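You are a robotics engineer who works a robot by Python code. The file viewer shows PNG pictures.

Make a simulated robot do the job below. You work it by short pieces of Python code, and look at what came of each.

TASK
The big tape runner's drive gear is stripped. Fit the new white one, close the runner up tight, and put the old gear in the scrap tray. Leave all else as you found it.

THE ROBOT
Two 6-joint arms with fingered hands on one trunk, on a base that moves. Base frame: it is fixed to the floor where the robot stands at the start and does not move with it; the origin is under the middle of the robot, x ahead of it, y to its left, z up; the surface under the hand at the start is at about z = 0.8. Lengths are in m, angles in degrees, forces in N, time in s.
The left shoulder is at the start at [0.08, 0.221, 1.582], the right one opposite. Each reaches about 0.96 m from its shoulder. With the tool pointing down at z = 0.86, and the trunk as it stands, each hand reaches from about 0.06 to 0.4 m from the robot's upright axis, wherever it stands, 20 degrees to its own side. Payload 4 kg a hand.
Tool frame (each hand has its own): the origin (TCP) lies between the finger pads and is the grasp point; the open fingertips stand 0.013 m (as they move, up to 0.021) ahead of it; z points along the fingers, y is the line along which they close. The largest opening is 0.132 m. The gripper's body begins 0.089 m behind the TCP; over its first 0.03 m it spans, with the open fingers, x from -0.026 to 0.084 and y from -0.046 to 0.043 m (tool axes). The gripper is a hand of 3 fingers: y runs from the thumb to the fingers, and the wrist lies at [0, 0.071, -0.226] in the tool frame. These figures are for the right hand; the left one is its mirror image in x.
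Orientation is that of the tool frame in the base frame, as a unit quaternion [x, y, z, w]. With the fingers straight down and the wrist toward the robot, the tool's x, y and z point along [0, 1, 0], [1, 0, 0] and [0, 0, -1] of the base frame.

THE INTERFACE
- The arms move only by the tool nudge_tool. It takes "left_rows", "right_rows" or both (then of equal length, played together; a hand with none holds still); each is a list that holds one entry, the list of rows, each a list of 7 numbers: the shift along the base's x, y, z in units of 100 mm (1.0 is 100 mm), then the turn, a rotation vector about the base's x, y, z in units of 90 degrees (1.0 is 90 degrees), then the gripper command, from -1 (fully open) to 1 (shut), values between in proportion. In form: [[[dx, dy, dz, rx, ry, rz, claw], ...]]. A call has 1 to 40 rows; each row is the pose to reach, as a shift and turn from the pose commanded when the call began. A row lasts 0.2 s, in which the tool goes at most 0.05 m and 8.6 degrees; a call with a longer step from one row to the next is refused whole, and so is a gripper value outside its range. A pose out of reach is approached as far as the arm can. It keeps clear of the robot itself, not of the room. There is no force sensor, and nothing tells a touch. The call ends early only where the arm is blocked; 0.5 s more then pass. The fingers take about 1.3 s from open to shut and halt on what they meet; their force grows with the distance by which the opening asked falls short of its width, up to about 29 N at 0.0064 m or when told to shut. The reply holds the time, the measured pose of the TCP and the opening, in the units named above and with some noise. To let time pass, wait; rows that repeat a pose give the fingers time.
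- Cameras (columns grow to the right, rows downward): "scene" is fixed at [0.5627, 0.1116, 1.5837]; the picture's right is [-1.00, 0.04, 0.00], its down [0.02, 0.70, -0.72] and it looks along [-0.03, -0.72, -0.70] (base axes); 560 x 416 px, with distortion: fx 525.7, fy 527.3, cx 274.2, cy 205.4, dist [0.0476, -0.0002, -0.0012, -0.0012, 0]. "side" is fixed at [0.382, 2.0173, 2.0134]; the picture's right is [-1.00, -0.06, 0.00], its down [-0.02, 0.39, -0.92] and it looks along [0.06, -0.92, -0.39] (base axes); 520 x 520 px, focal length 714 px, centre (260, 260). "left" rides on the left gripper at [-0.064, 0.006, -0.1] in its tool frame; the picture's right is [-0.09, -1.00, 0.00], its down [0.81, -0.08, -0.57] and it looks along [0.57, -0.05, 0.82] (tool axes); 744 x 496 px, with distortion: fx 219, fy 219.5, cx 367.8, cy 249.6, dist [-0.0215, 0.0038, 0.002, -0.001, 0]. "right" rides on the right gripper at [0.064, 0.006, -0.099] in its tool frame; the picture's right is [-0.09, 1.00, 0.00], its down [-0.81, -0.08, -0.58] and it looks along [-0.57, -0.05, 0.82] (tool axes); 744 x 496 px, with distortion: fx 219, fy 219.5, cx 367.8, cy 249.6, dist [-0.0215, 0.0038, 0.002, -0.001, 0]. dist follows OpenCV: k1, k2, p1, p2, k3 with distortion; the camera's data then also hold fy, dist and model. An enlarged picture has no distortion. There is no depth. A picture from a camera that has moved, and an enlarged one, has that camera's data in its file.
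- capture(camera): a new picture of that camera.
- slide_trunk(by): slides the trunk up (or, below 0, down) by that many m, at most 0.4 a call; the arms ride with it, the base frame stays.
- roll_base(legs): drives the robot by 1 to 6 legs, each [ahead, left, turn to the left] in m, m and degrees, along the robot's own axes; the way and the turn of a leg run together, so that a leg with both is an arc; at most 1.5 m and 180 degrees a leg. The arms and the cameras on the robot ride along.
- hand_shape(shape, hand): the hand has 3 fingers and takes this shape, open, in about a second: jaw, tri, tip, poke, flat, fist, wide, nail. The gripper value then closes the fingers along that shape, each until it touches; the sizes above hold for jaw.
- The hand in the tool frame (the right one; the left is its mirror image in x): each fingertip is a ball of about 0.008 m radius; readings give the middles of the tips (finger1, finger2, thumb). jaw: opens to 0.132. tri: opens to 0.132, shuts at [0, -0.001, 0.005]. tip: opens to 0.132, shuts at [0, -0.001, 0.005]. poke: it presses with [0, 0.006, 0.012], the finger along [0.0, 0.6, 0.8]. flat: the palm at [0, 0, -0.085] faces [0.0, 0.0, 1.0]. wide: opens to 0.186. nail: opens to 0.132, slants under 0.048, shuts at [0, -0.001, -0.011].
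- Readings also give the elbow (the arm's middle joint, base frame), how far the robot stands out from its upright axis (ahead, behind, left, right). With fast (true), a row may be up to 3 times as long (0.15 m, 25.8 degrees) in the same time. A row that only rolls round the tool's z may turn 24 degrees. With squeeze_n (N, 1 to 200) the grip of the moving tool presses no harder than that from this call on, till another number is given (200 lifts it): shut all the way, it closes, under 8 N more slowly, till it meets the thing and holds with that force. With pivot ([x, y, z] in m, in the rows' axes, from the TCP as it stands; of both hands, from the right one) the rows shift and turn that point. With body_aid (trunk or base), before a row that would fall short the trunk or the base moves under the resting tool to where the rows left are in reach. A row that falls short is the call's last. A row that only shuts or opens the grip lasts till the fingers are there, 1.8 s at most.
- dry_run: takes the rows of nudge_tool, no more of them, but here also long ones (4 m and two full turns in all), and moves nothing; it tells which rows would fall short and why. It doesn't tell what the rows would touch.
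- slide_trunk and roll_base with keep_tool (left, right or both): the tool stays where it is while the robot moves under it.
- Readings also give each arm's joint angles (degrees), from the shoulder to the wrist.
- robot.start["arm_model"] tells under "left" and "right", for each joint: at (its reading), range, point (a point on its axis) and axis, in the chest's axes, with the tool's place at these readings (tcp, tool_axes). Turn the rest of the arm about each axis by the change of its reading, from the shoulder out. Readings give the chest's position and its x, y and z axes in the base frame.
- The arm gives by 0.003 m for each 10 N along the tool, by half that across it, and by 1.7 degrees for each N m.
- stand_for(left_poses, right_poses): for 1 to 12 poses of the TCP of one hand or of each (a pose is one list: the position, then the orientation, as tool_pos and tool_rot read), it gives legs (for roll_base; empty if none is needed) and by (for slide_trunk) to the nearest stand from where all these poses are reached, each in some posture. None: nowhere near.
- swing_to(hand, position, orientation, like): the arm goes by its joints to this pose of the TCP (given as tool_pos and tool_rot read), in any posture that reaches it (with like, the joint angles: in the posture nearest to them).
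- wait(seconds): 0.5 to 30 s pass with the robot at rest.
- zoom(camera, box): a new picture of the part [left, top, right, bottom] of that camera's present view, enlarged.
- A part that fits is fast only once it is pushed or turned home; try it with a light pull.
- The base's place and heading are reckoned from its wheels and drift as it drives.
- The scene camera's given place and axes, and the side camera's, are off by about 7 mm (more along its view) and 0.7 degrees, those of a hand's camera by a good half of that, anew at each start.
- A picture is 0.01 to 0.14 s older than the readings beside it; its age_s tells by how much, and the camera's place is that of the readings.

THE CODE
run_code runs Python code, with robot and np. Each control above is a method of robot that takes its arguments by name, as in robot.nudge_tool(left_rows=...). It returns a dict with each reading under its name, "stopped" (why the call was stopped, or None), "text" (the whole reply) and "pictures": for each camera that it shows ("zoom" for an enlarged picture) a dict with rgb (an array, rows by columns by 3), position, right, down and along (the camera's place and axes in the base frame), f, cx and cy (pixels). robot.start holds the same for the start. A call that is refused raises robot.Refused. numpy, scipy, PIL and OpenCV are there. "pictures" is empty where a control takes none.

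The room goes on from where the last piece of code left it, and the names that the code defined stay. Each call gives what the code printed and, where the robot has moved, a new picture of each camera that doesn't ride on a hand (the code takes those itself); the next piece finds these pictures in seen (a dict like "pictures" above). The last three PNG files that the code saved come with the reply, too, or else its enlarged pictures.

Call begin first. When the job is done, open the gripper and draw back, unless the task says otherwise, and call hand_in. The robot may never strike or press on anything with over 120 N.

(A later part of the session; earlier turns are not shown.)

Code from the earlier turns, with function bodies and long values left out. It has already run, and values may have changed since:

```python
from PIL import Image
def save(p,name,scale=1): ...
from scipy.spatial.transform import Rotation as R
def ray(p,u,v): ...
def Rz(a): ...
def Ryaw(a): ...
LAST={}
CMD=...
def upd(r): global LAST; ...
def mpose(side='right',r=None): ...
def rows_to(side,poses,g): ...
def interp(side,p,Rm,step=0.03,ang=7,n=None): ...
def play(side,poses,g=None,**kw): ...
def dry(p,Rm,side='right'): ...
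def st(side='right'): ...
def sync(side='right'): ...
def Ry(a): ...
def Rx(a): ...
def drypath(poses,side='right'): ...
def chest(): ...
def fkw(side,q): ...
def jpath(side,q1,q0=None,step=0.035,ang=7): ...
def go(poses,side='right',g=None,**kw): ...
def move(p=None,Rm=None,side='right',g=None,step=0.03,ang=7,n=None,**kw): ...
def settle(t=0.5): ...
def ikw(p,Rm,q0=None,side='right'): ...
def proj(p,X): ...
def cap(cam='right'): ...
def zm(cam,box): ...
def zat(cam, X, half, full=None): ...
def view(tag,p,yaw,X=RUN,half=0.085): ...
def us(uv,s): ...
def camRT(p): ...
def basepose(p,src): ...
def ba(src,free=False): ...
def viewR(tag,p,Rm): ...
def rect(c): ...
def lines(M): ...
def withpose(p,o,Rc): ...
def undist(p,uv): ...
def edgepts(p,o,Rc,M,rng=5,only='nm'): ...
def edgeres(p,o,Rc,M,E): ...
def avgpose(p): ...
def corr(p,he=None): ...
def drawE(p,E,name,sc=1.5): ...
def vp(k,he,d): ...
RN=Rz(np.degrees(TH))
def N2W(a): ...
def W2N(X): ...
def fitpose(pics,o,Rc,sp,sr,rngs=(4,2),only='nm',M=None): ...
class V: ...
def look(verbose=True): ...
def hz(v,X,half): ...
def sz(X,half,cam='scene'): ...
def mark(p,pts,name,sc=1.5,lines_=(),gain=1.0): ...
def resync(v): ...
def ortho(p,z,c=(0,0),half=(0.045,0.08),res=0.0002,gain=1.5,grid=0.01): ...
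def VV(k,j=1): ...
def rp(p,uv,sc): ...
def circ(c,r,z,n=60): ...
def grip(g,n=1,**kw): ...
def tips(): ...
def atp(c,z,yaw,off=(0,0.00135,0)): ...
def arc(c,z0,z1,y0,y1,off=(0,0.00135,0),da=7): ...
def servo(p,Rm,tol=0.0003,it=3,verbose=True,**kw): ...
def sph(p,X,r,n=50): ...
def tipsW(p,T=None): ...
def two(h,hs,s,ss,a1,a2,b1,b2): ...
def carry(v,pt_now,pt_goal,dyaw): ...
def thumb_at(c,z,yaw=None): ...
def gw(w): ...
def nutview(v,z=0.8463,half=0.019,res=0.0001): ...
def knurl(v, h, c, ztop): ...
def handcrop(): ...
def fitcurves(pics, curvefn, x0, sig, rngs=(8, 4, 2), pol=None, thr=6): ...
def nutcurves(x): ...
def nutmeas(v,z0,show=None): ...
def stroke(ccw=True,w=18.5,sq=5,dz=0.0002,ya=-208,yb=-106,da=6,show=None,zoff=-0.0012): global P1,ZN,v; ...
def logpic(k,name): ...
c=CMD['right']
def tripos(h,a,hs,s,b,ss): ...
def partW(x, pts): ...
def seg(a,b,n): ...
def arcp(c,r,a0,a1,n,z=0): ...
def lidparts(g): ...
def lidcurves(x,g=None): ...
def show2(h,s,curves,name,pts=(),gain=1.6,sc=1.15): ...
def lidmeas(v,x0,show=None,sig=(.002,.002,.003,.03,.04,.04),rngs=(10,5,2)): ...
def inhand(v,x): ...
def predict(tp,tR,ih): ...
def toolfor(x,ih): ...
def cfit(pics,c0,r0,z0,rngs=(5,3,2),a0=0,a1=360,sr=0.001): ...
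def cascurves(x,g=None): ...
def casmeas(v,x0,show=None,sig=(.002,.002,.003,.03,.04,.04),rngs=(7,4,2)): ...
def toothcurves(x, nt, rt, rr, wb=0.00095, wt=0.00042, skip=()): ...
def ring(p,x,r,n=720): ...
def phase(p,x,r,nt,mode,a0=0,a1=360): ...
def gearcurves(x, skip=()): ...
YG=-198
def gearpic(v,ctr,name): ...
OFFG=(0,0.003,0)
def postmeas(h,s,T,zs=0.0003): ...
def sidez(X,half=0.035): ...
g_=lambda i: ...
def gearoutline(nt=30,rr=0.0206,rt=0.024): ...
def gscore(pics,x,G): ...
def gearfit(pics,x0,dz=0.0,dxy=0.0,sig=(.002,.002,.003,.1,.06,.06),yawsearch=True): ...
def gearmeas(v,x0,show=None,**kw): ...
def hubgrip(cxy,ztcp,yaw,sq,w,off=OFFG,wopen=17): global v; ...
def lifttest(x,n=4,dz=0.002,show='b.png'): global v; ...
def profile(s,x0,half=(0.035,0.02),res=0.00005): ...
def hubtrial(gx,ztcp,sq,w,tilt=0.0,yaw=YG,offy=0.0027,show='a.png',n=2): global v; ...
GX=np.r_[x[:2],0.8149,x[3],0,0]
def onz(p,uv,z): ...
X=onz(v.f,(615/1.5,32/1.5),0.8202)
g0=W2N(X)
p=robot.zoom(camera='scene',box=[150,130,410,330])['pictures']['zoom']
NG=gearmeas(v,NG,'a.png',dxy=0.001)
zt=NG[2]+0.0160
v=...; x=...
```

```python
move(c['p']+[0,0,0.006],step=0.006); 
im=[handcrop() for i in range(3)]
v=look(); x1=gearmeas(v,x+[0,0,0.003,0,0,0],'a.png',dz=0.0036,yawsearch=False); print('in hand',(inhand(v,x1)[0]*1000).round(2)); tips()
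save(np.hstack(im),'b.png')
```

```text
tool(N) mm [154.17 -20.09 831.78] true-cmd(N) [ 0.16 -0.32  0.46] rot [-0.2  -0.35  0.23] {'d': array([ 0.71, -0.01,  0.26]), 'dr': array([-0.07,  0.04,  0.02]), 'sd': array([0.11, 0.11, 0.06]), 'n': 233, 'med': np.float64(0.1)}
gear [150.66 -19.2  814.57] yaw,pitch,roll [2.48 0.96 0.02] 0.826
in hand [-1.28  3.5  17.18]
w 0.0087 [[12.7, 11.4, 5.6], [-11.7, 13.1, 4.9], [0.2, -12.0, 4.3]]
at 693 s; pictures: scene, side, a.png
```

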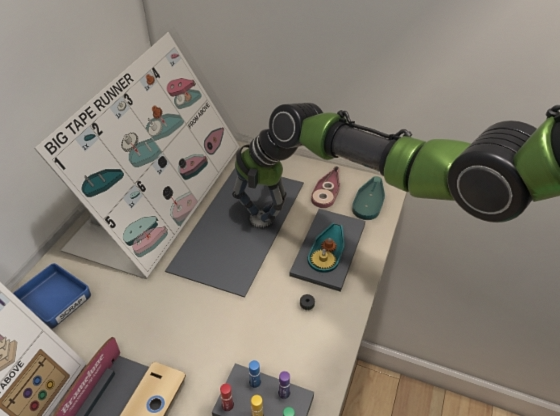

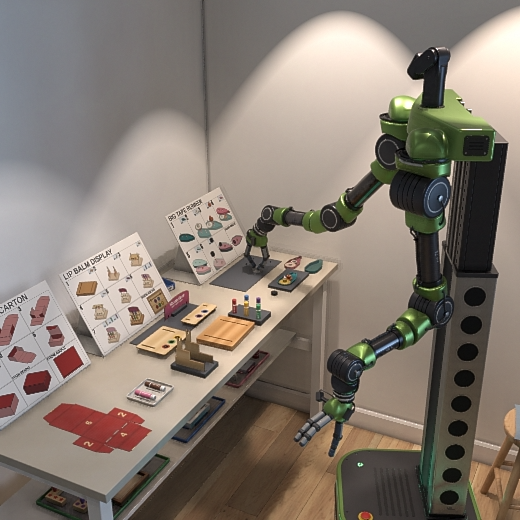

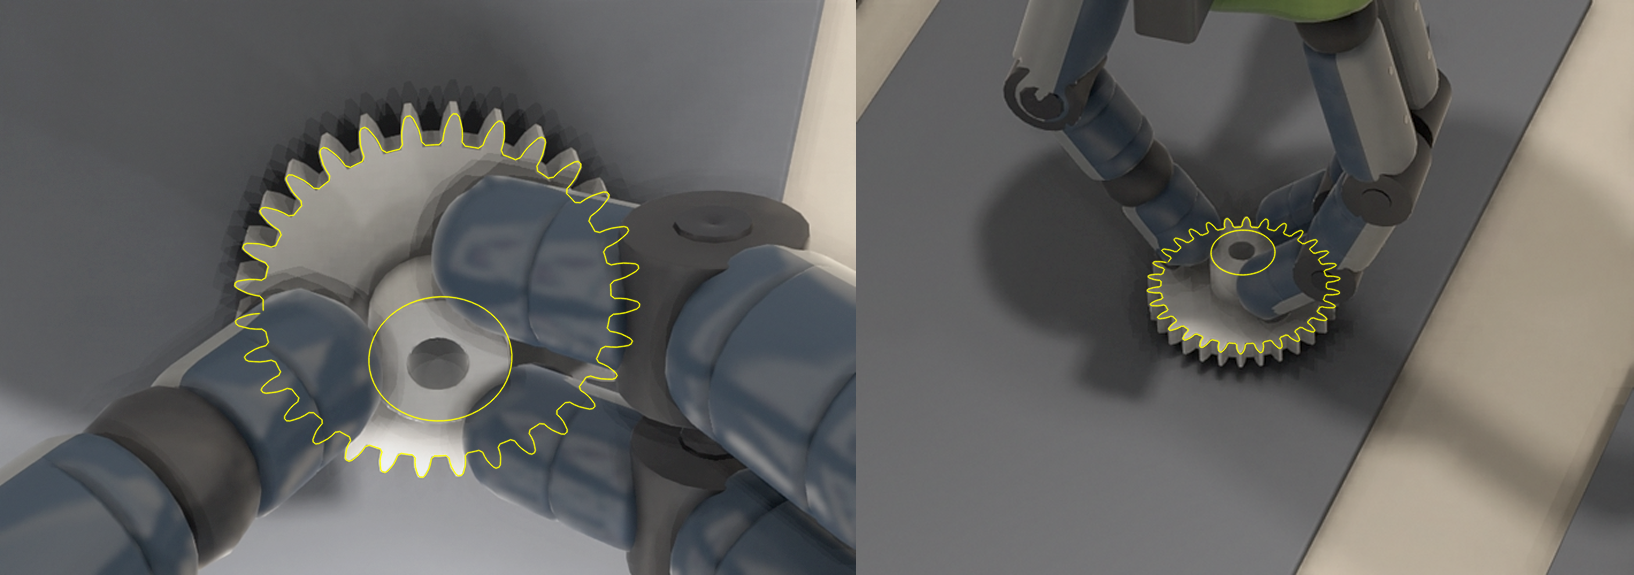

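```python
for t in [1,2,4]:
    settle(t); v=look(False); x1=gearmeas(v,x1-[0,0,0.001,0,0,0],'a.png',dz=0.0036,yawsearch=False); print(LAST['clock'],'in hand',(inhand(v,x1)[0]*1000).round(2)); tips()
```

```text
gear [150.48 -19.36 814.55] yaw,pitch,roll [ 2.45  0.96 -0.03] 0.836
693.8 in hand [-1.18  3.58 16.95]
w 0.0087 [[12.7, 11.4, 5.6], [-11.7, 13.1, 4.9], [0.2, -12.0, 4.3]]
gear [150.45 -19.38 814.53] yaw,pitch,roll [2.47 0.98 0.01] 0.84
695.8 in hand [-1.17  3.58 16.97]
w 0.0087 [[12.7, 11.4, 5.6], [-11.7, 13.1, 4.9], [0.2, -12.0, 4.3]]
gear [150.46 -19.37 814.52] yaw,pitch,roll [ 2.47  1.01 -0.04] 0.841
699.8 in hand [-1.19  3.58 16.97]
w 0.0087 [[12.7, 11.4, 5.6], [-11.7, 13.1, 4.9], [0.2, -12.0, 4.3]]
at 700 s; pictures: scene, side, a.png
```

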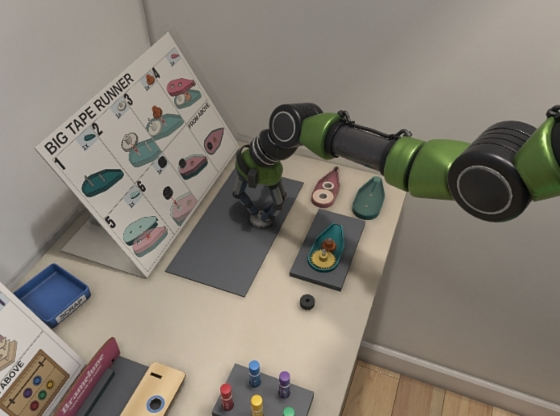

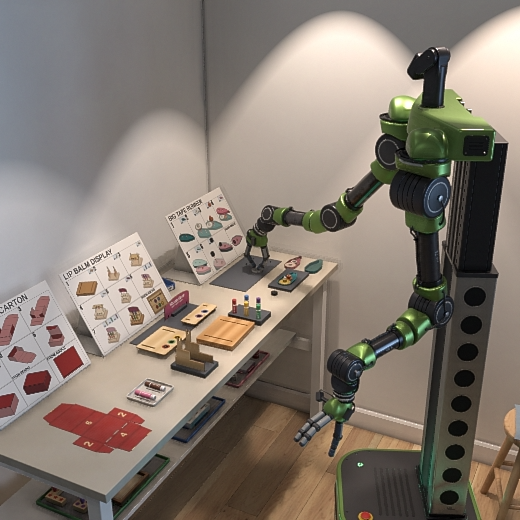

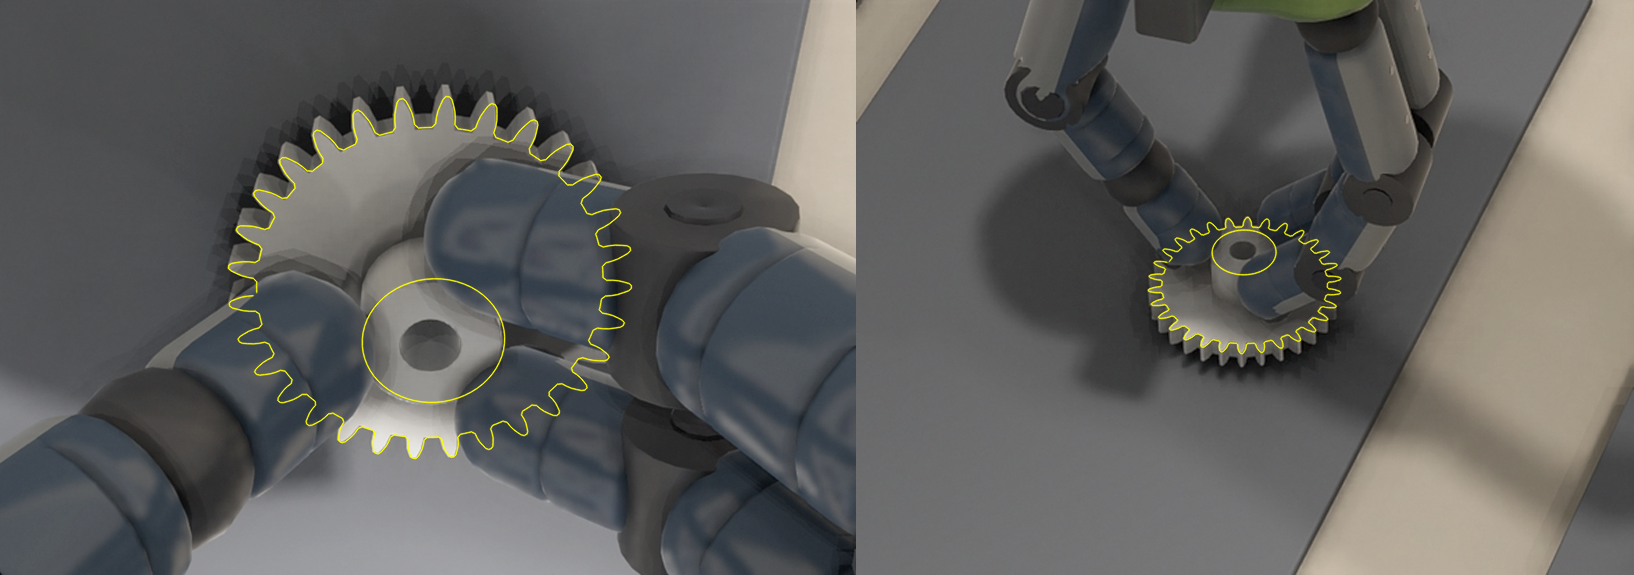

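```python
def slide(dz,verbose=True):
    t0=LAST['clock']; r=upd(robot.slide_trunk(by=float(dz)))
    for s in CMD: CMD[s]['p']=CMD[s]['p']+[0,0,dz]
    if r['stopped']: print('!!',r['stopped'])
    if verbose: print('slide',dz,'dt',round(r['clock']-t0,2),'chest',r['chest position'])
v=look(); 
for dz in [-0.003,-0.0025,-0.0012]:
    slide(dz); v=look(); x1=gearmeas(v,x1+[0,0,dz*0.7,0,0,0],'a.png',dz=0.0012,yawsearch=False); print('in hand',(inhand(v,x1)[0]*1000).round(2)); tips()
```

```text
tool(N) mm [154.04 -20.15 831.51] true-cmd(N) [ 0.04 -0.39  0.19] rot [-0.21 -0.3   0.22] {'d': array([0.66, 0.08, 0.28]), 'dr': array([-0.08, -0.01,  0.02]), 'sd': array([0.1 , 0.11, 0.05]), 'n': 241, 'med': np.float64(0.09)}
slide -0.003 dt 0.8 chest [0.0026, -0.0009, 1.4293]
tool(N) mm [154.58 -19.88 828.75] true-cmd(N) [ 0.58 -0.11  0.42] rot [-0.23 -0.26  0.19] {'d': array([0.61, 0.89, 0.39]), 'dr': array([-0.08, -0.04,  0.05]), 'sd': array([0.1 , 0.12, 0.05]), 'n': 233, 'med': np.float64(0.14)}
gear [150.89 -19.16 811.88] yaw,pitch,roll [2.47 0.95 0.19] 0.864
in hand [-1.14  3.69 16.85]
w 0.0087 [[12.7, 11.4, 5.6], [-11.7, 13.1, 4.9], [0.2, -12.0, 4.3]]
slide -0.0025 dt 0.9 chest [0.0026, -0.002, 1.4264]
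tool(N) mm [154.74 -20.08 826.38] true-cmd(N) [ 0.74 -0.31  0.55] rot [-0.18 -0.3   0.21] {'d': array([0.  , 0.78, 0.01]), 'dr': array([-0.11, -0.03,  0.02]), 'sd': array([0.14, 0.24, 0.05]), 'n': 232, 'med': np.float64(0.1)}
gear [151.34 -19.12 809.07] yaw,pitch,roll [2.64 0.7  0.06] 0.913
in hand [-1.34  3.39 17.28]
w 0.0087 [[12.7, 11.4, 5.6], [-11.7, 13.1, 4.9], [0.2, -12.0, 4.3]]
slide -0.0012 dt 0.6 chest [0.0024, -0.0019, 1.4264]
tool(N) mm [154.54 -19.56 825.35] true-cmd(N) [0.53 0.21 0.73] rot [-0.2  -0.32  0.21] {'d': array([-0.02,  0.32,  0.08]), 'dr': array([-0.15,  0.06,  0.05]), 'sd': array([0.11, 0.11, 0.06]), 'n': 230, 'med': np.float64(0.1)}
gear [151.03 -18.9  808.74] yaw,pitch,roll [ 2.6   0.58 -0.6 ] 0.906
in hand [-1.05  3.52 16.59]
w 0.0087 [[12.7, 11.4, 5.6], [-11.7, 13.1, 4.9], [0.2, -12.0, 4.3]]
at 702 s; pictures: scene, side, a.png
```

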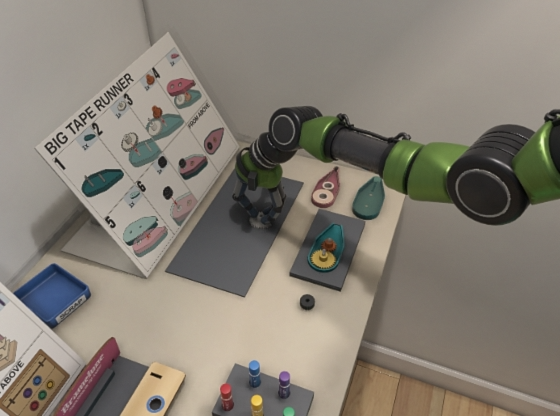

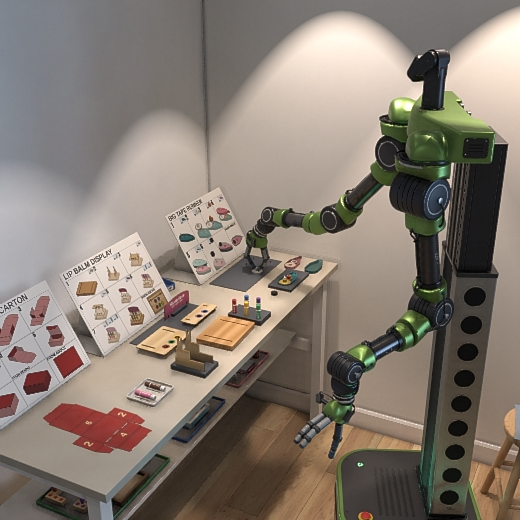

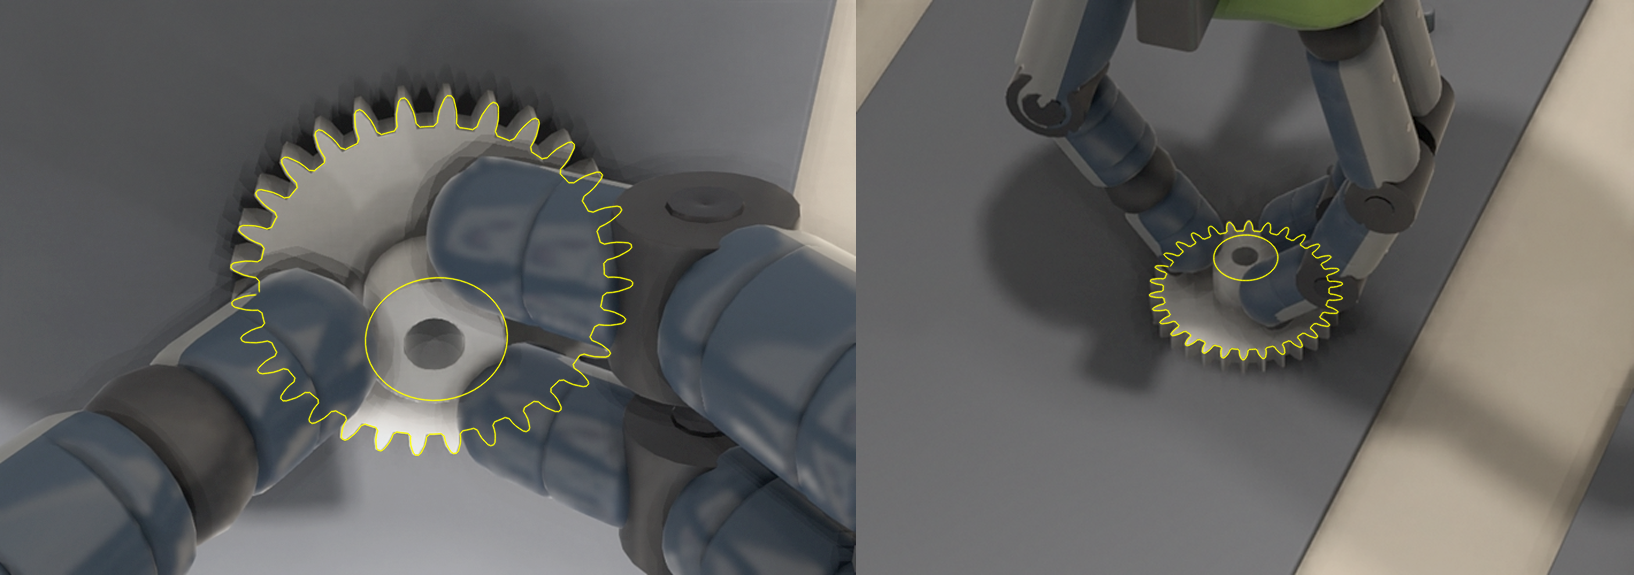

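```python
for dz in [-0.001,-0.001,0.005]:
    slide(dz); v=look(); x1=gearmeas(v,x1+[0,0,max(dz,0)*0.6,0,0,0],'a.png',dz=0.0016,yawsearch=False); print('in hand',(inhand(v,x1)[0]*1000).round(2)); tips()
```

```text
slide -0.001 dt 0.9 chest [0.0022, -0.0018, 1.4264]
tool(N) mm [154.5  -19.69 824.92] true-cmd(N) [0.49 0.08 1.29] rot [-0.18 -0.34  0.21] {'d': array([-0.1 ,  0.09,  0.12]), 'dr': array([-0.13,  0.03,  0.05]), 'sd': array([0.12, 0.15, 0.06]), 'n': 224, 'med': np.float64(0.1)}
gear [151.08 -19.02 808.52] yaw,pitch,roll [ 2.57  0.86 -0.91] 0.877
in hand [-1.04  3.44 16.38]
w 0.0088 [[12.7, 11.4, 5.6], [-11.7, 13.1, 4.9], [0.2, -12.0, 4.3]]
slide -0.001 dt 0.7 chest [0.0018, -0.0011, 1.4228]
tool(N) mm [154.58 -19.4  824.78] true-cmd(N) [0.57 0.36 2.15] rot [-0.17 -0.32  0.21] {'d': array([ 0.01,  0.95, -0.13]), 'dr': array([-0.07,  0.07,  0.04]), 'sd': array([0.1 , 0.11, 0.05]), 'n': 236, 'med': np.float64(0.09)}
gear [151.06 -18.98 808.79] yaw,pitch,roll [ 2.57  0.32 -0.44] 0.884
in hand [-0.8   3.55 15.96]
w 0.0088 [[12.7, 11.4, 5.6], [-11.7, 13.1, 4.9], [0.2, -12.0, 4.3]]
slide 0.005 dt 0.9 chest [0.0016, -0.0009, 1.4276]
tool(N) mm [154.35 -19.78 828.15] true-cmd(N) [ 0.34 -0.01  0.53] rot [-0.22 -0.27  0.23] {'d': array([ 0.09, -0.19, -0.62]), 'dr': array([-0.14, -0.01,  0.03]), 'sd': array([0.1 , 0.11, 0.05]), 'n': 235, 'med': np.float64(0.13)}
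gear [150.42 -19.11 811.2 ] yaw,pitch,roll [2.75 0.65 0.82] 0.844
in hand [-1.1   3.93 16.93]
w 0.0087 [[12.7, 11.4, 5.6], [-11.7, 13.1, 4.9], [0.2, -12.0, 4.3]]
at 705 s; pictures: scene, side, a.png
```

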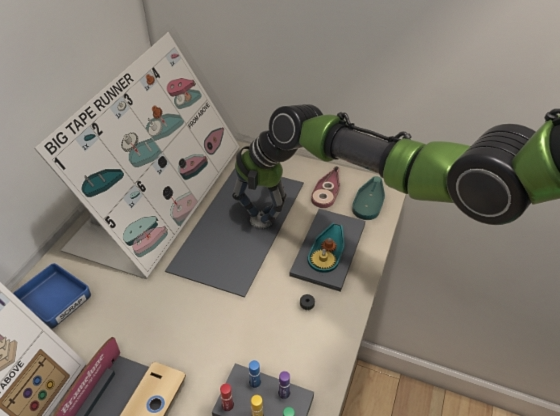

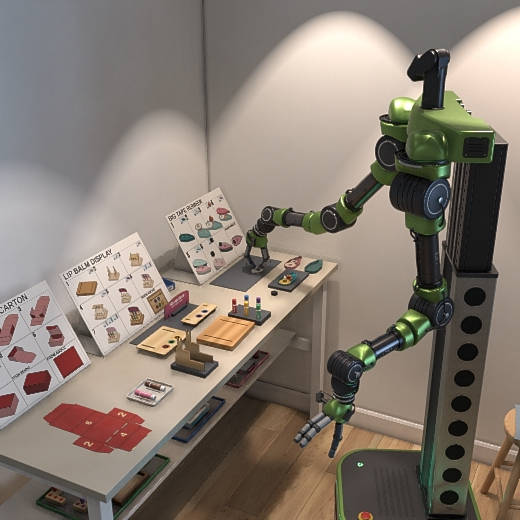

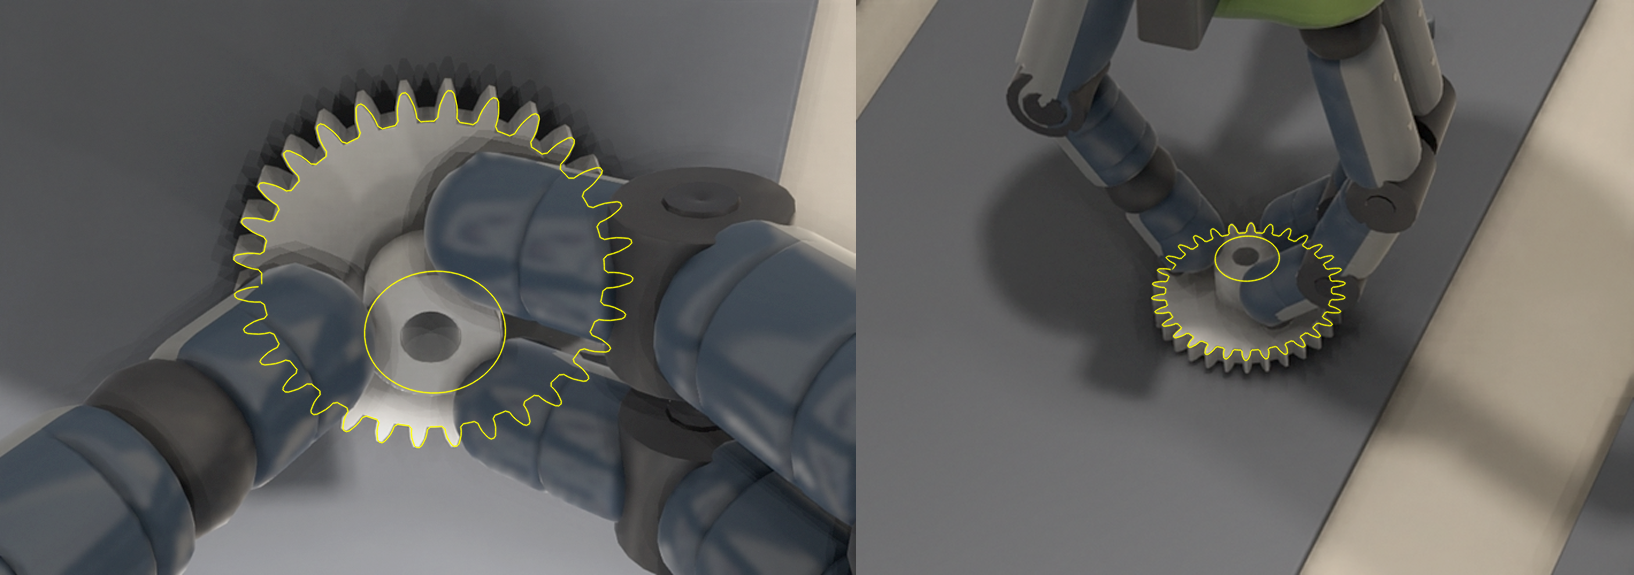

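```python
slide(-0.0025); grip(gw(22),3); slide(0.02); settle(); v=look(); resync(v)
NG=gearmeas(v,np.r_[x1[:2],0.8092,x1[3],0,0],None,dxy=0.0005)
move(c['p']+[0,0,0.03],step=0.015)
OFFH=(-0.0008,0.0034,0)
move(*atp(GX[:2],0.875,YG,OFFH),step=0.02); move(*atp(GX[:2],0.858,YG,OFFH),step=0.006); settle(); v=look()
GX=gearmeas(v,np.r_[-0.0002,0.0389,0.8149,np.radians(3),0,0],'a.png',dxy=0.0005); st()
```

```text
slide -0.0025 dt 0.6 chest [0.0016, -0.0009, 1.4276]
slide 0.02 dt 1.0 chest [0.0027, -0.0021, 1.4437]
tool(N) mm [154.39 -19.49 845.9 ] true-cmd(N) [0.38 0.28 0.78] rot [-0.23 -0.29  0.22] {'d': array([0.11, 0.17, 0.09]), 'dr': array([-0.08, -0.  ,  0.02]), 'sd': array([0.12, 0.13, 0.06]), 'n': 240, 'med': np.float64(0.14)}
gear [150.98 -19.29 809.25] yaw,pitch,roll [ 4.55 -0.41 -0.  ] 1.65
tool(N) mm [  1.15  37.31 857.92] true-cmd(N) [-1.01 -1.2  -0.08] rot [ 0.05  0.2  -0.34] {'d': array([-0.19,  0.14, -0.32]), 'dr': array([-0.  ,  0.01,  0.01]), 'sd': array([0.1 , 0.23, 0.11]), 'n': 203, 'med': np.float64(0.07)}
gear [-1.1000e-01  3.9100e+01  8.1492e+02] yaw,pitch,roll [ 2.28 -0.2  -0.12] 1.4
right meas [ 0.45   -0.5298  0.8581] err mm [-0.9 -1.5  0.1] rot err [ 0.12  0.23 -0.39] w 0.0222 q [43.5, 5.2, 0.0, 92.9, 18.0, -62.2, 151.6] chest [0.002, -0.0002, 1.4459] t 713.7
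at 714 s; pictures: scene, side, a.png
```

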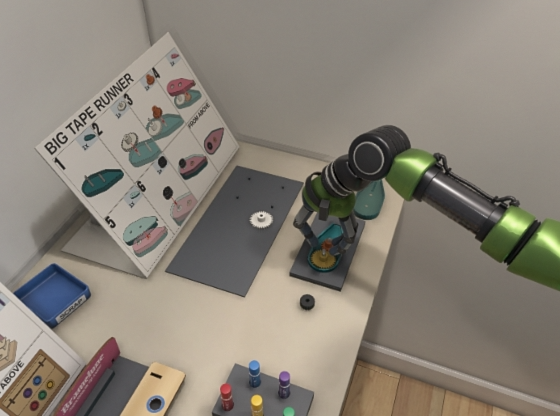

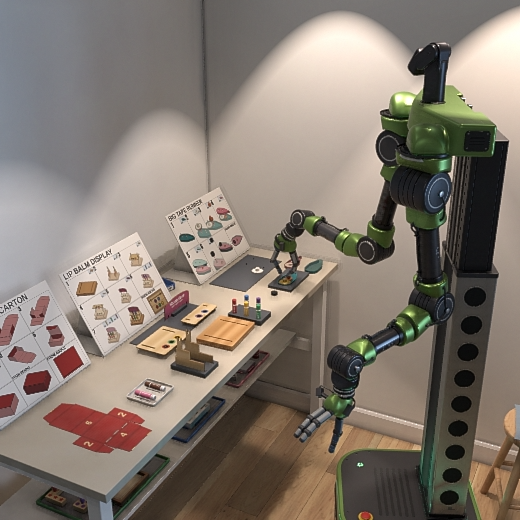

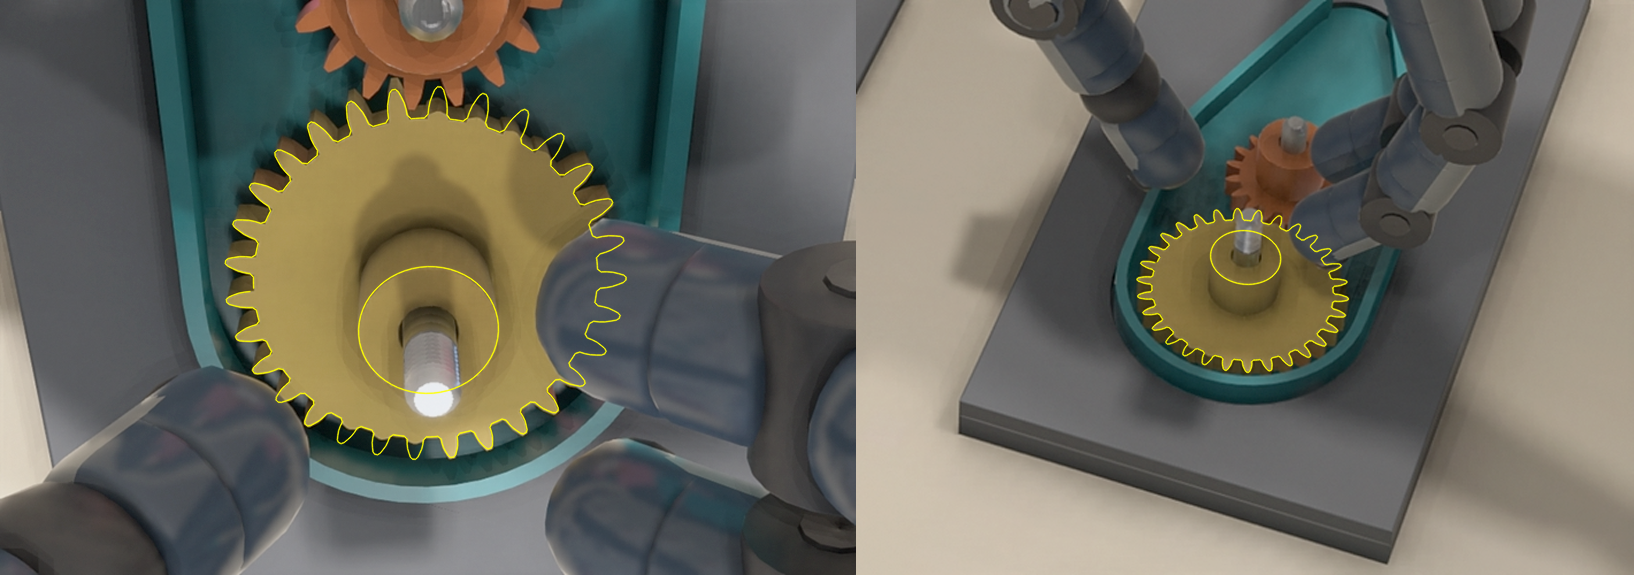

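```python
def xyservo(p,Rm,tol=0.0003,it=8,gain=0.9,rtol=0.5):
    global v
    for i in range(it+1):
        v=look(False); e=p-v.tp; er=R.from_matrix(Rm@v.tR.T)
        if (np.hypot(*e[:2])<tol and np.degrees(er.magnitude())<rtol) or i==it: break
        Rn=er.as_matrix()@c['R'] if np.degrees(er.magnitude())>rtol*0.7 else c['R']
        move(c['p']+np.r_[e[:2]*gain,0],Rn); settle()
    print('xyservo err',(-e@RN*1000).round(2),'rot',np.degrees(-er.as_rotvec()@RN).round(2),'it',i); return v
def zto(z,verbose=False):
    global v
    slide(z-v.tp[2],verbose); v=look()
    return v
p,Rm=atp(GX[:2],0.84,YG,OFFH)
xyservo(p,Rm,it=3); zto(0.838); xyservo(p,Rm); zto(GX[2]+0.0160)
x=gearmeas(v,GX,None,yawsearch=False); print('in hand',(inhand(v,x)[0]*1000).round(2))
grip(gw(12),2,squeeze_n=3); grip(gw(7),2); settle(); v=look(); tips()
x=gearmeas(v,GX,'a.png',dxy=0.0005,yawsearch=False); print('in hand',(inhand(v,x)[0]*1000).round(2))
```

```text
xyservo err [-0.34  0.35 18.09] rot [0.01 0.33 0.13] it 3
tool(N) mm [  2.75  38.67 838.49] true-cmd(N) [-0.04 -0.61  0.58] rot [0.32 0.35 0.  ] {'d': array([-0.2 , -0.21, -0.63]), 'dr': array([-0.03,  0.02,  0.07]), 'sd': array([0.09, 0.21, 0.09]), 'n': 189, 'med': np.float64(0.07)}
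xyservo err [ 0.48  0.72 -2.16] rot [ 0.19 -0.02  0.16] it 8
tool(N) mm [  3.77  39.49 831.29] true-cmd(N) [-0.46  0.37  0.29] rot [ 0.27  0.13 -0.15] {'d': array([-0.45,  0.11, -1.11]), 'dr': array([0.  , 0.11, 0.05]), 'sd': array([0.08, 0.21, 0.08]), 'n': 192, 'med': np.float64(0.05)}
gear [-1.3000e-01  3.8890e+01  8.1474e+02] yaw,pitch,roll [ 2.62 -0.06 -0.45] 0.821
in hand [ 0.28  3.94 16.55]
tool(N) mm [  3.93  39.64 832.68] true-cmd(N) [-0.3   0.52  1.69] rot [ 0.26  0.08 -0.18] {'d': array([-0.03, -0.34, -0.3 ]), 'dr': array([-0.03,  0.14,  0.06]), 'sd': array([0.09, 0.22, 0.09]), 'n': 183, 'med': np.float64(0.1)}
w 0.0087 [[11.9, 9.2, 4.0], [-11.5, 11.6, 3.6], [0.0, -10.8, 2.6]]
gear [-7.0000e-02  3.9270e+01  8.1478e+02] yaw,pitch,roll [ 3.64 -0.35 -0.55] 0.765
in hand [ 0.05  4.03 17.9 ]
at 730 s; pictures: scene, side, a.png
```

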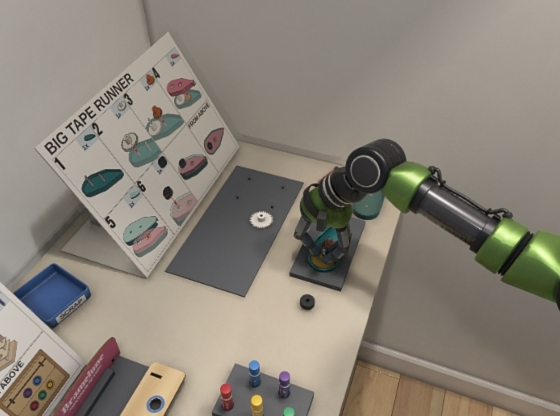

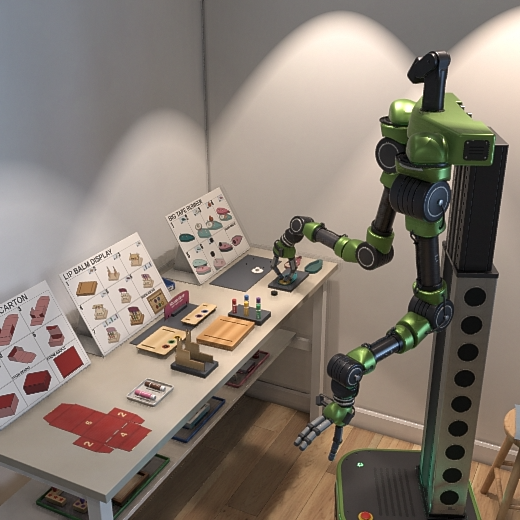

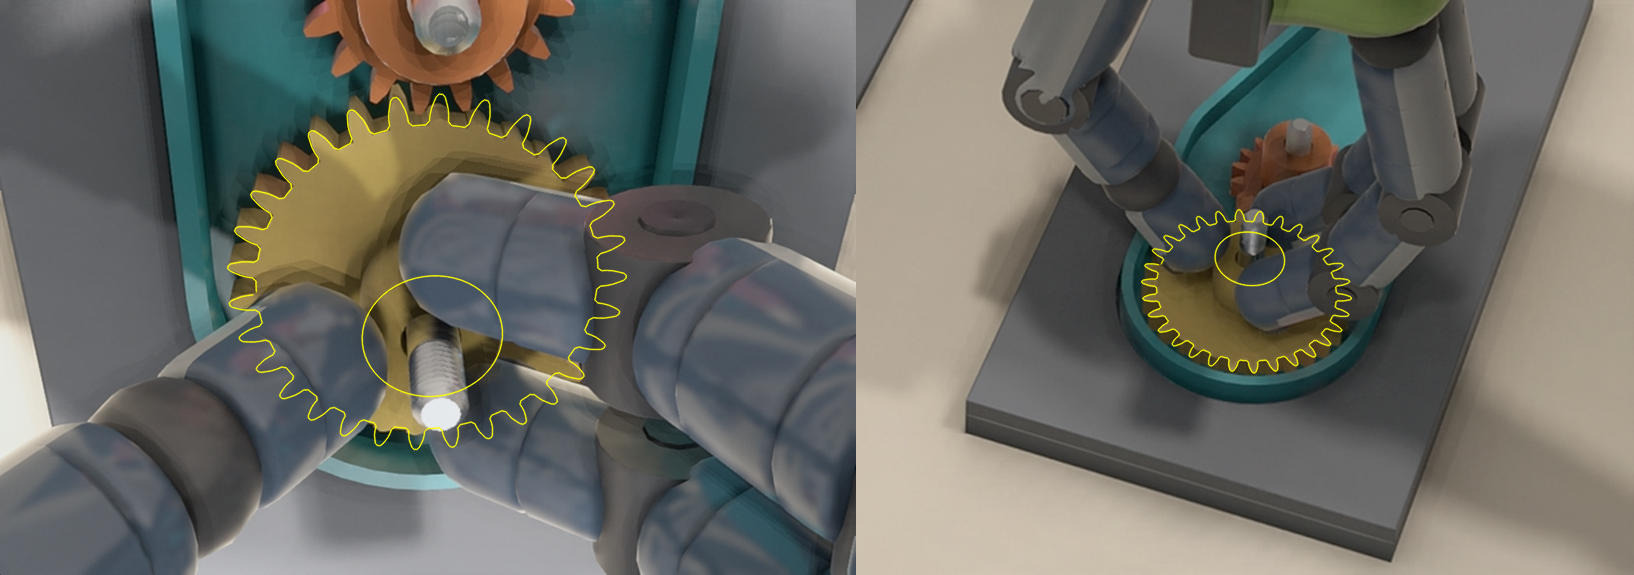

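```python
grip(gw(22),3); settle(); v=look(); tips()
zto(0.8302)
x=gearmeas(v,GX,None,yawsearch=False); print('in hand',(inhand(v,x)[0]*1000).round(2))
for w in [14,10.5]:
    grip(gw(w),2,squeeze_n=3); settle(); v=look(); x=gearmeas(v,x,'w%d.png'%w,dxy=0.0005,yawsearch=False); print(w,'in hand',(inhand(v,x)[0]*1000).round(2)); tips()
```

```text
tool(N) mm [  4.01  39.4  831.02] true-cmd(N) [-0.22  0.28  0.02] rot [ 0.27  0.13 -0.16] {'d': array([-0.15, -0.22, -0.38]), 'dr': array([-0.01,  0.03,  0.1 ]), 'sd': array([0.08, 0.21, 0.08]), 'n': 186, 'med': np.float64(0.07)}
w 0.0233 [[12.0, 19.6, 4.8], [-12.1, 18.7, 4.8], [-1.0, -20.1, 3.4]]
tool(N) mm [  3.81  39.85 830.34] true-cmd(N) [-0.42  0.73  0.16] rot [ 0.3   0.13 -0.18] {'d': array([-0.43, -0.  , -0.29]), 'dr': array([-0.03,  0.08,  0.09]), 'sd': array([0.08, 0.21, 0.08]), 'n': 181, 'med': np.float64(0.08)}
gear [2.9000e-01 3.9420e+01 8.1508e+02] yaw,pitch,roll [ 3.25 -0.42  0.8 ] 0.737
in hand [ 0.16  3.54 15.25]
tool(N) mm [  3.98  39.49 830.28] true-cmd(N) [-0.25  0.38  0.1 ] rot [ 0.29  0.15 -0.18] {'d': array([-0.44,  0.04, -0.3 ]), 'dr': array([-0.03,  0.09,  0.08]), 'sd': array([0.09, 0.21, 0.09]), 'n': 181, 'med': np.float64(0.06)}
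gear [8.100e-01 3.928e+01 8.151e+02] yaw,pitch,roll [ 3.28 -0.64  0.94] 0.632
14 in hand [-0.02  3.17 15.19]
w 0.0134 [[12.3, 15.3, 6.1], [-11.6, 15.1, 5.1], [0.0, -15.5, 3.3]]
tool(N) mm [  3.95  39.5  830.29] true-cmd(N) [-0.28  0.39  0.11] rot [ 0.29  0.15 -0.18] {'d': array([-0.41,  0.02, -0.29]), 'dr': array([-0.03,  0.09,  0.08]), 'sd': array([0.09, 0.21, 0.09]), 'n': 182, 'med': np.float64(0.05)}
gear [8.0000e-01 3.9100e+01 8.1457e+02] yaw,pitch,roll [ 3.82 -0.11 -0.95] 0.653
10.5 in hand [ 0.17  3.17 15.72]
w 0.0101 [[11.7, 13.5, 5.3], [-12.2, 12.8, 5.1], [-0.3, -14.3, 4.3]]
at 736 s; pictures: scene, side, w14.png, w10.png
```

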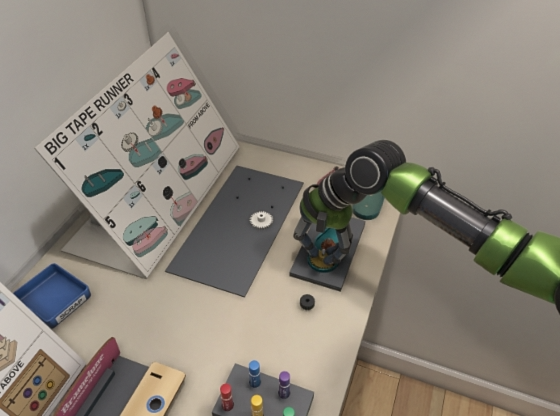

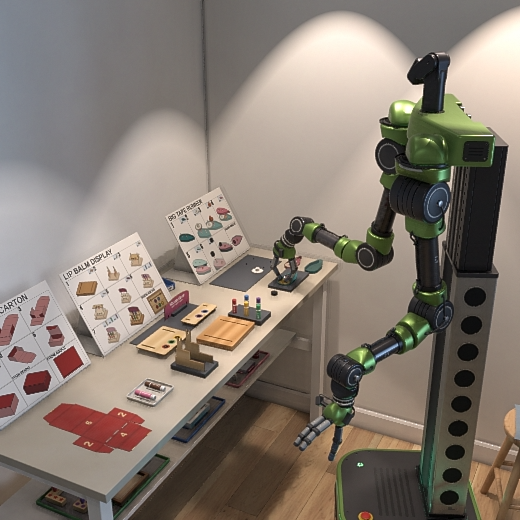

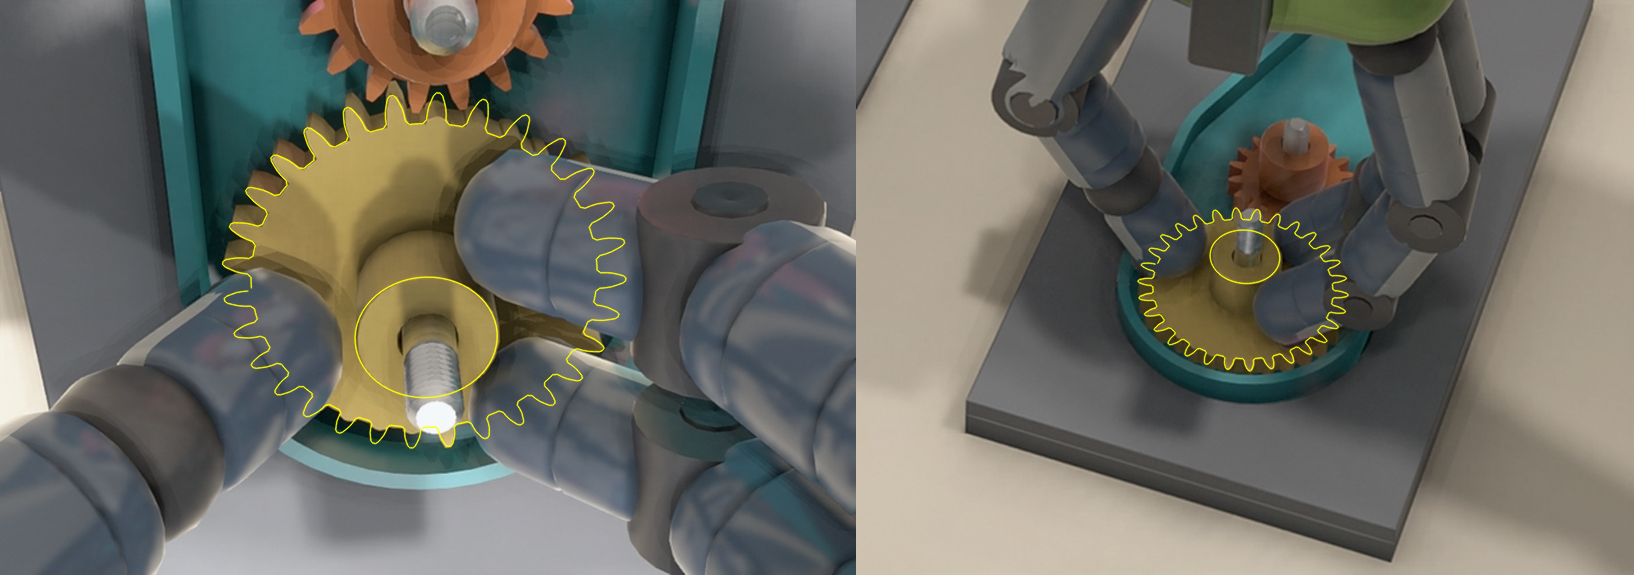

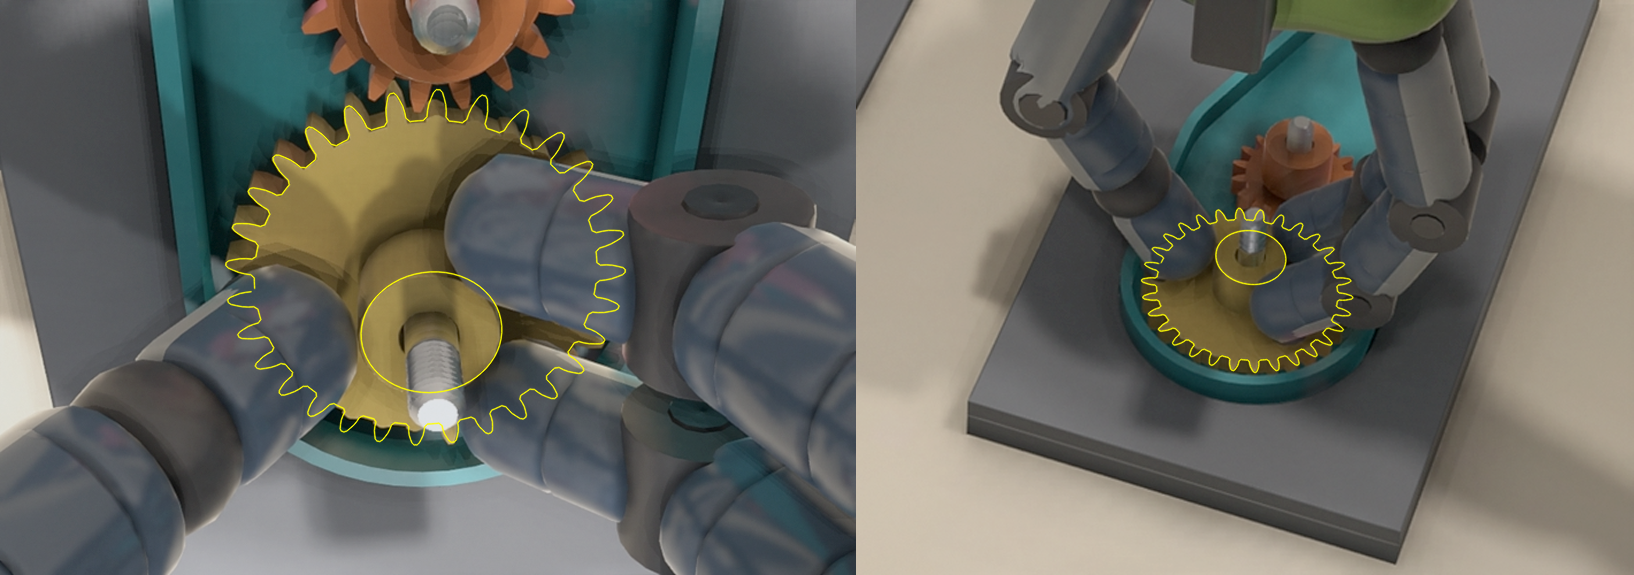

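```python
grip(gw(7.3),2,squeeze_n=2); settle(); v=look(); x=gearmeas(v,x,'a.png',dxy=0.0005,yawsearch=False); print('in hand',(inhand(v,x)[0]*1000).round(2)); tips()
```

```text
tool(N) mm [  4.09  39.87 829.84] true-cmd(N) [-0.14  0.75 -0.34] rot [ 0.31  0.15 -0.17] {'d': array([-0.39,  0.07, -0.3 ]), 'dr': array([-0.02,  0.08,  0.09]), 'sd': array([0.08, 0.21, 0.08]), 'n': 187, 'med': np.float64(0.07)}
gear [-3.0000e-01  3.9000e+01  8.1461e+02] yaw,pitch,roll [ 4.02 -0.12 -0.87] 0.671
in hand [ 0.52  4.45 15.24]
w 0.0086 [[12.7, 10.6, 5.5], [-11.7, 11.8, 4.8], [0.8, -11.5, 2.5]]
at 739 s; pictures: scene, side, a.png
```

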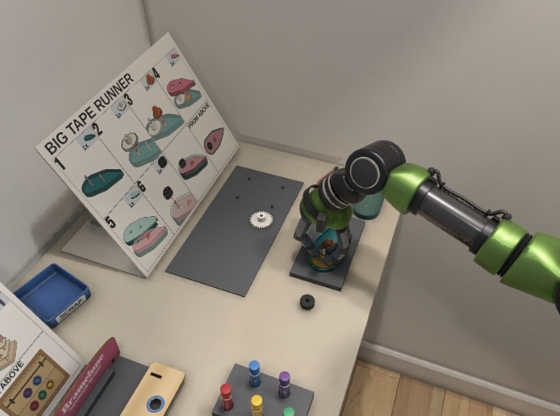

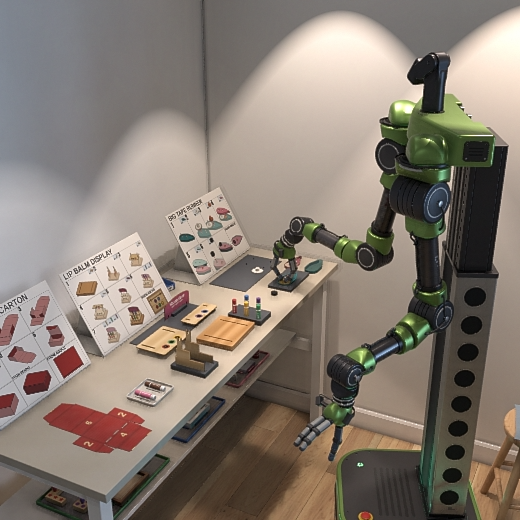

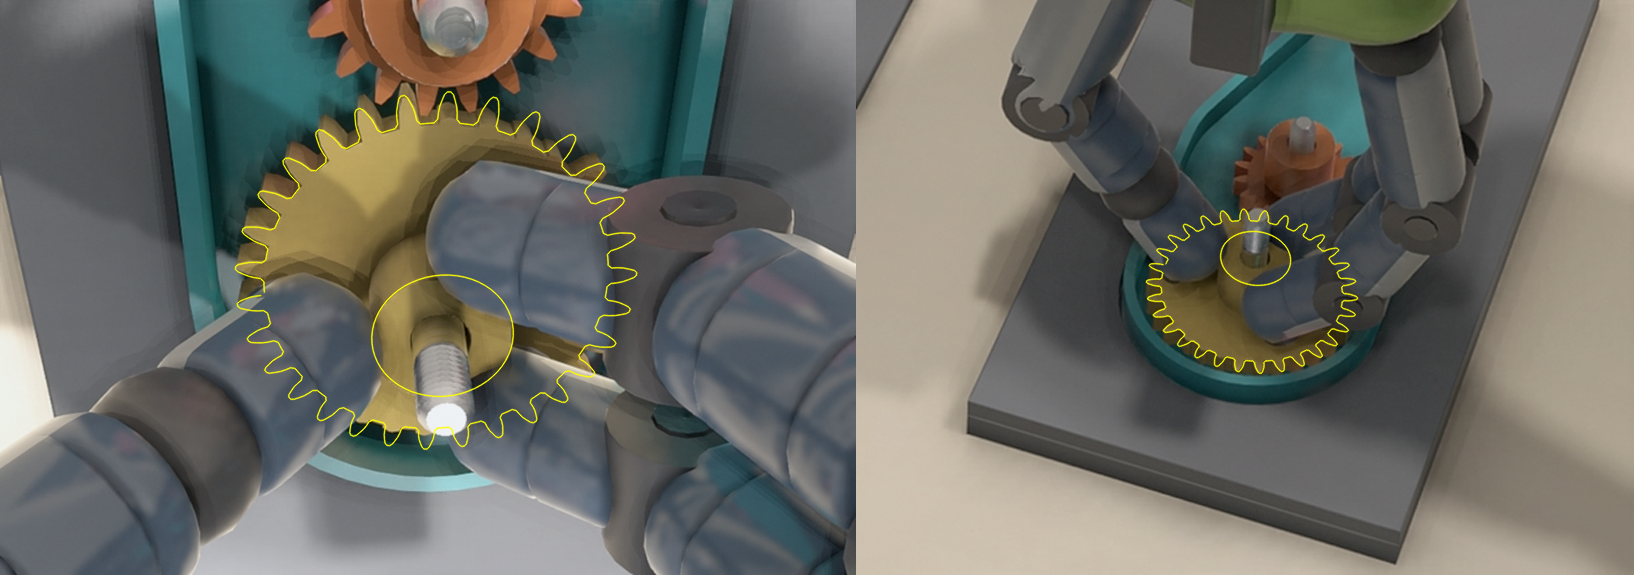

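```python
ims=[]
for dz in [0.0015,0.002]:
    slide(dz); v=look(); x=gearmeas(v,x+[0,0,dz/2,0,0,0],'a.png',dz=0.0016,yawsearch=False); print('in hand',(inhand(v,x)[0]*1000).round(2)); tips(); ims.append(np.array(Image.open('a.png')))
save(np.vstack(ims),'a.png')
```

```text
slide 0.0015 dt 0.7 chest [0.0013, -0.0005, 1.4184]
tool(N) mm [  4.02  39.51 831.08] true-cmd(N) [-0.21  0.4  -0.6 ] rot [ 0.33  0.16 -0.14] {'d': array([ 0.38,  0.37, -0.64]), 'dr': array([0.  , 0.07, 0.06]), 'sd': array([0.08, 0.21, 0.08]), 'n': 191, 'med': np.float64(0.07)}
gear [-4.3000e-01  3.8980e+01  8.1437e+02] yaw,pitch,roll [ 3.55  0.43 -0.84] 0.699
in hand [ 0.19  4.48 16.71]
w 0.0083 [[12.7, 10.6, 5.5], [-11.7, 11.8, 4.8], [0.8, -11.5, 2.5]]
slide 0.002 dt 0.7 chest [0.0015, -0.0009, 1.4183]
tool(N) mm [  4.17  39.21 832.29] true-cmd(N) [-0.06  0.09 -1.39] rot [ 0.3   0.14 -0.16] {'d': array([-0.27,  0.68, -0.25]), 'dr': array([0.02, 0.07, 0.08]), 'sd': array([0.09, 0.22, 0.08]), 'n': 182, 'med': np.float64(0.07)}
gear [-2.4000e-01  3.8890e+01  8.1456e+02] yaw,pitch,roll [ 3.58 -0.31  0.04] 0.768
in hand [-0.03  4.42 17.73]
w 0.008 [[12.7, 10.6, 5.5], [-12.3, 11.6, 4.5], [0.8, -11.5, 2.5]]
at 740 s; pictures: scene, side, a.png
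```

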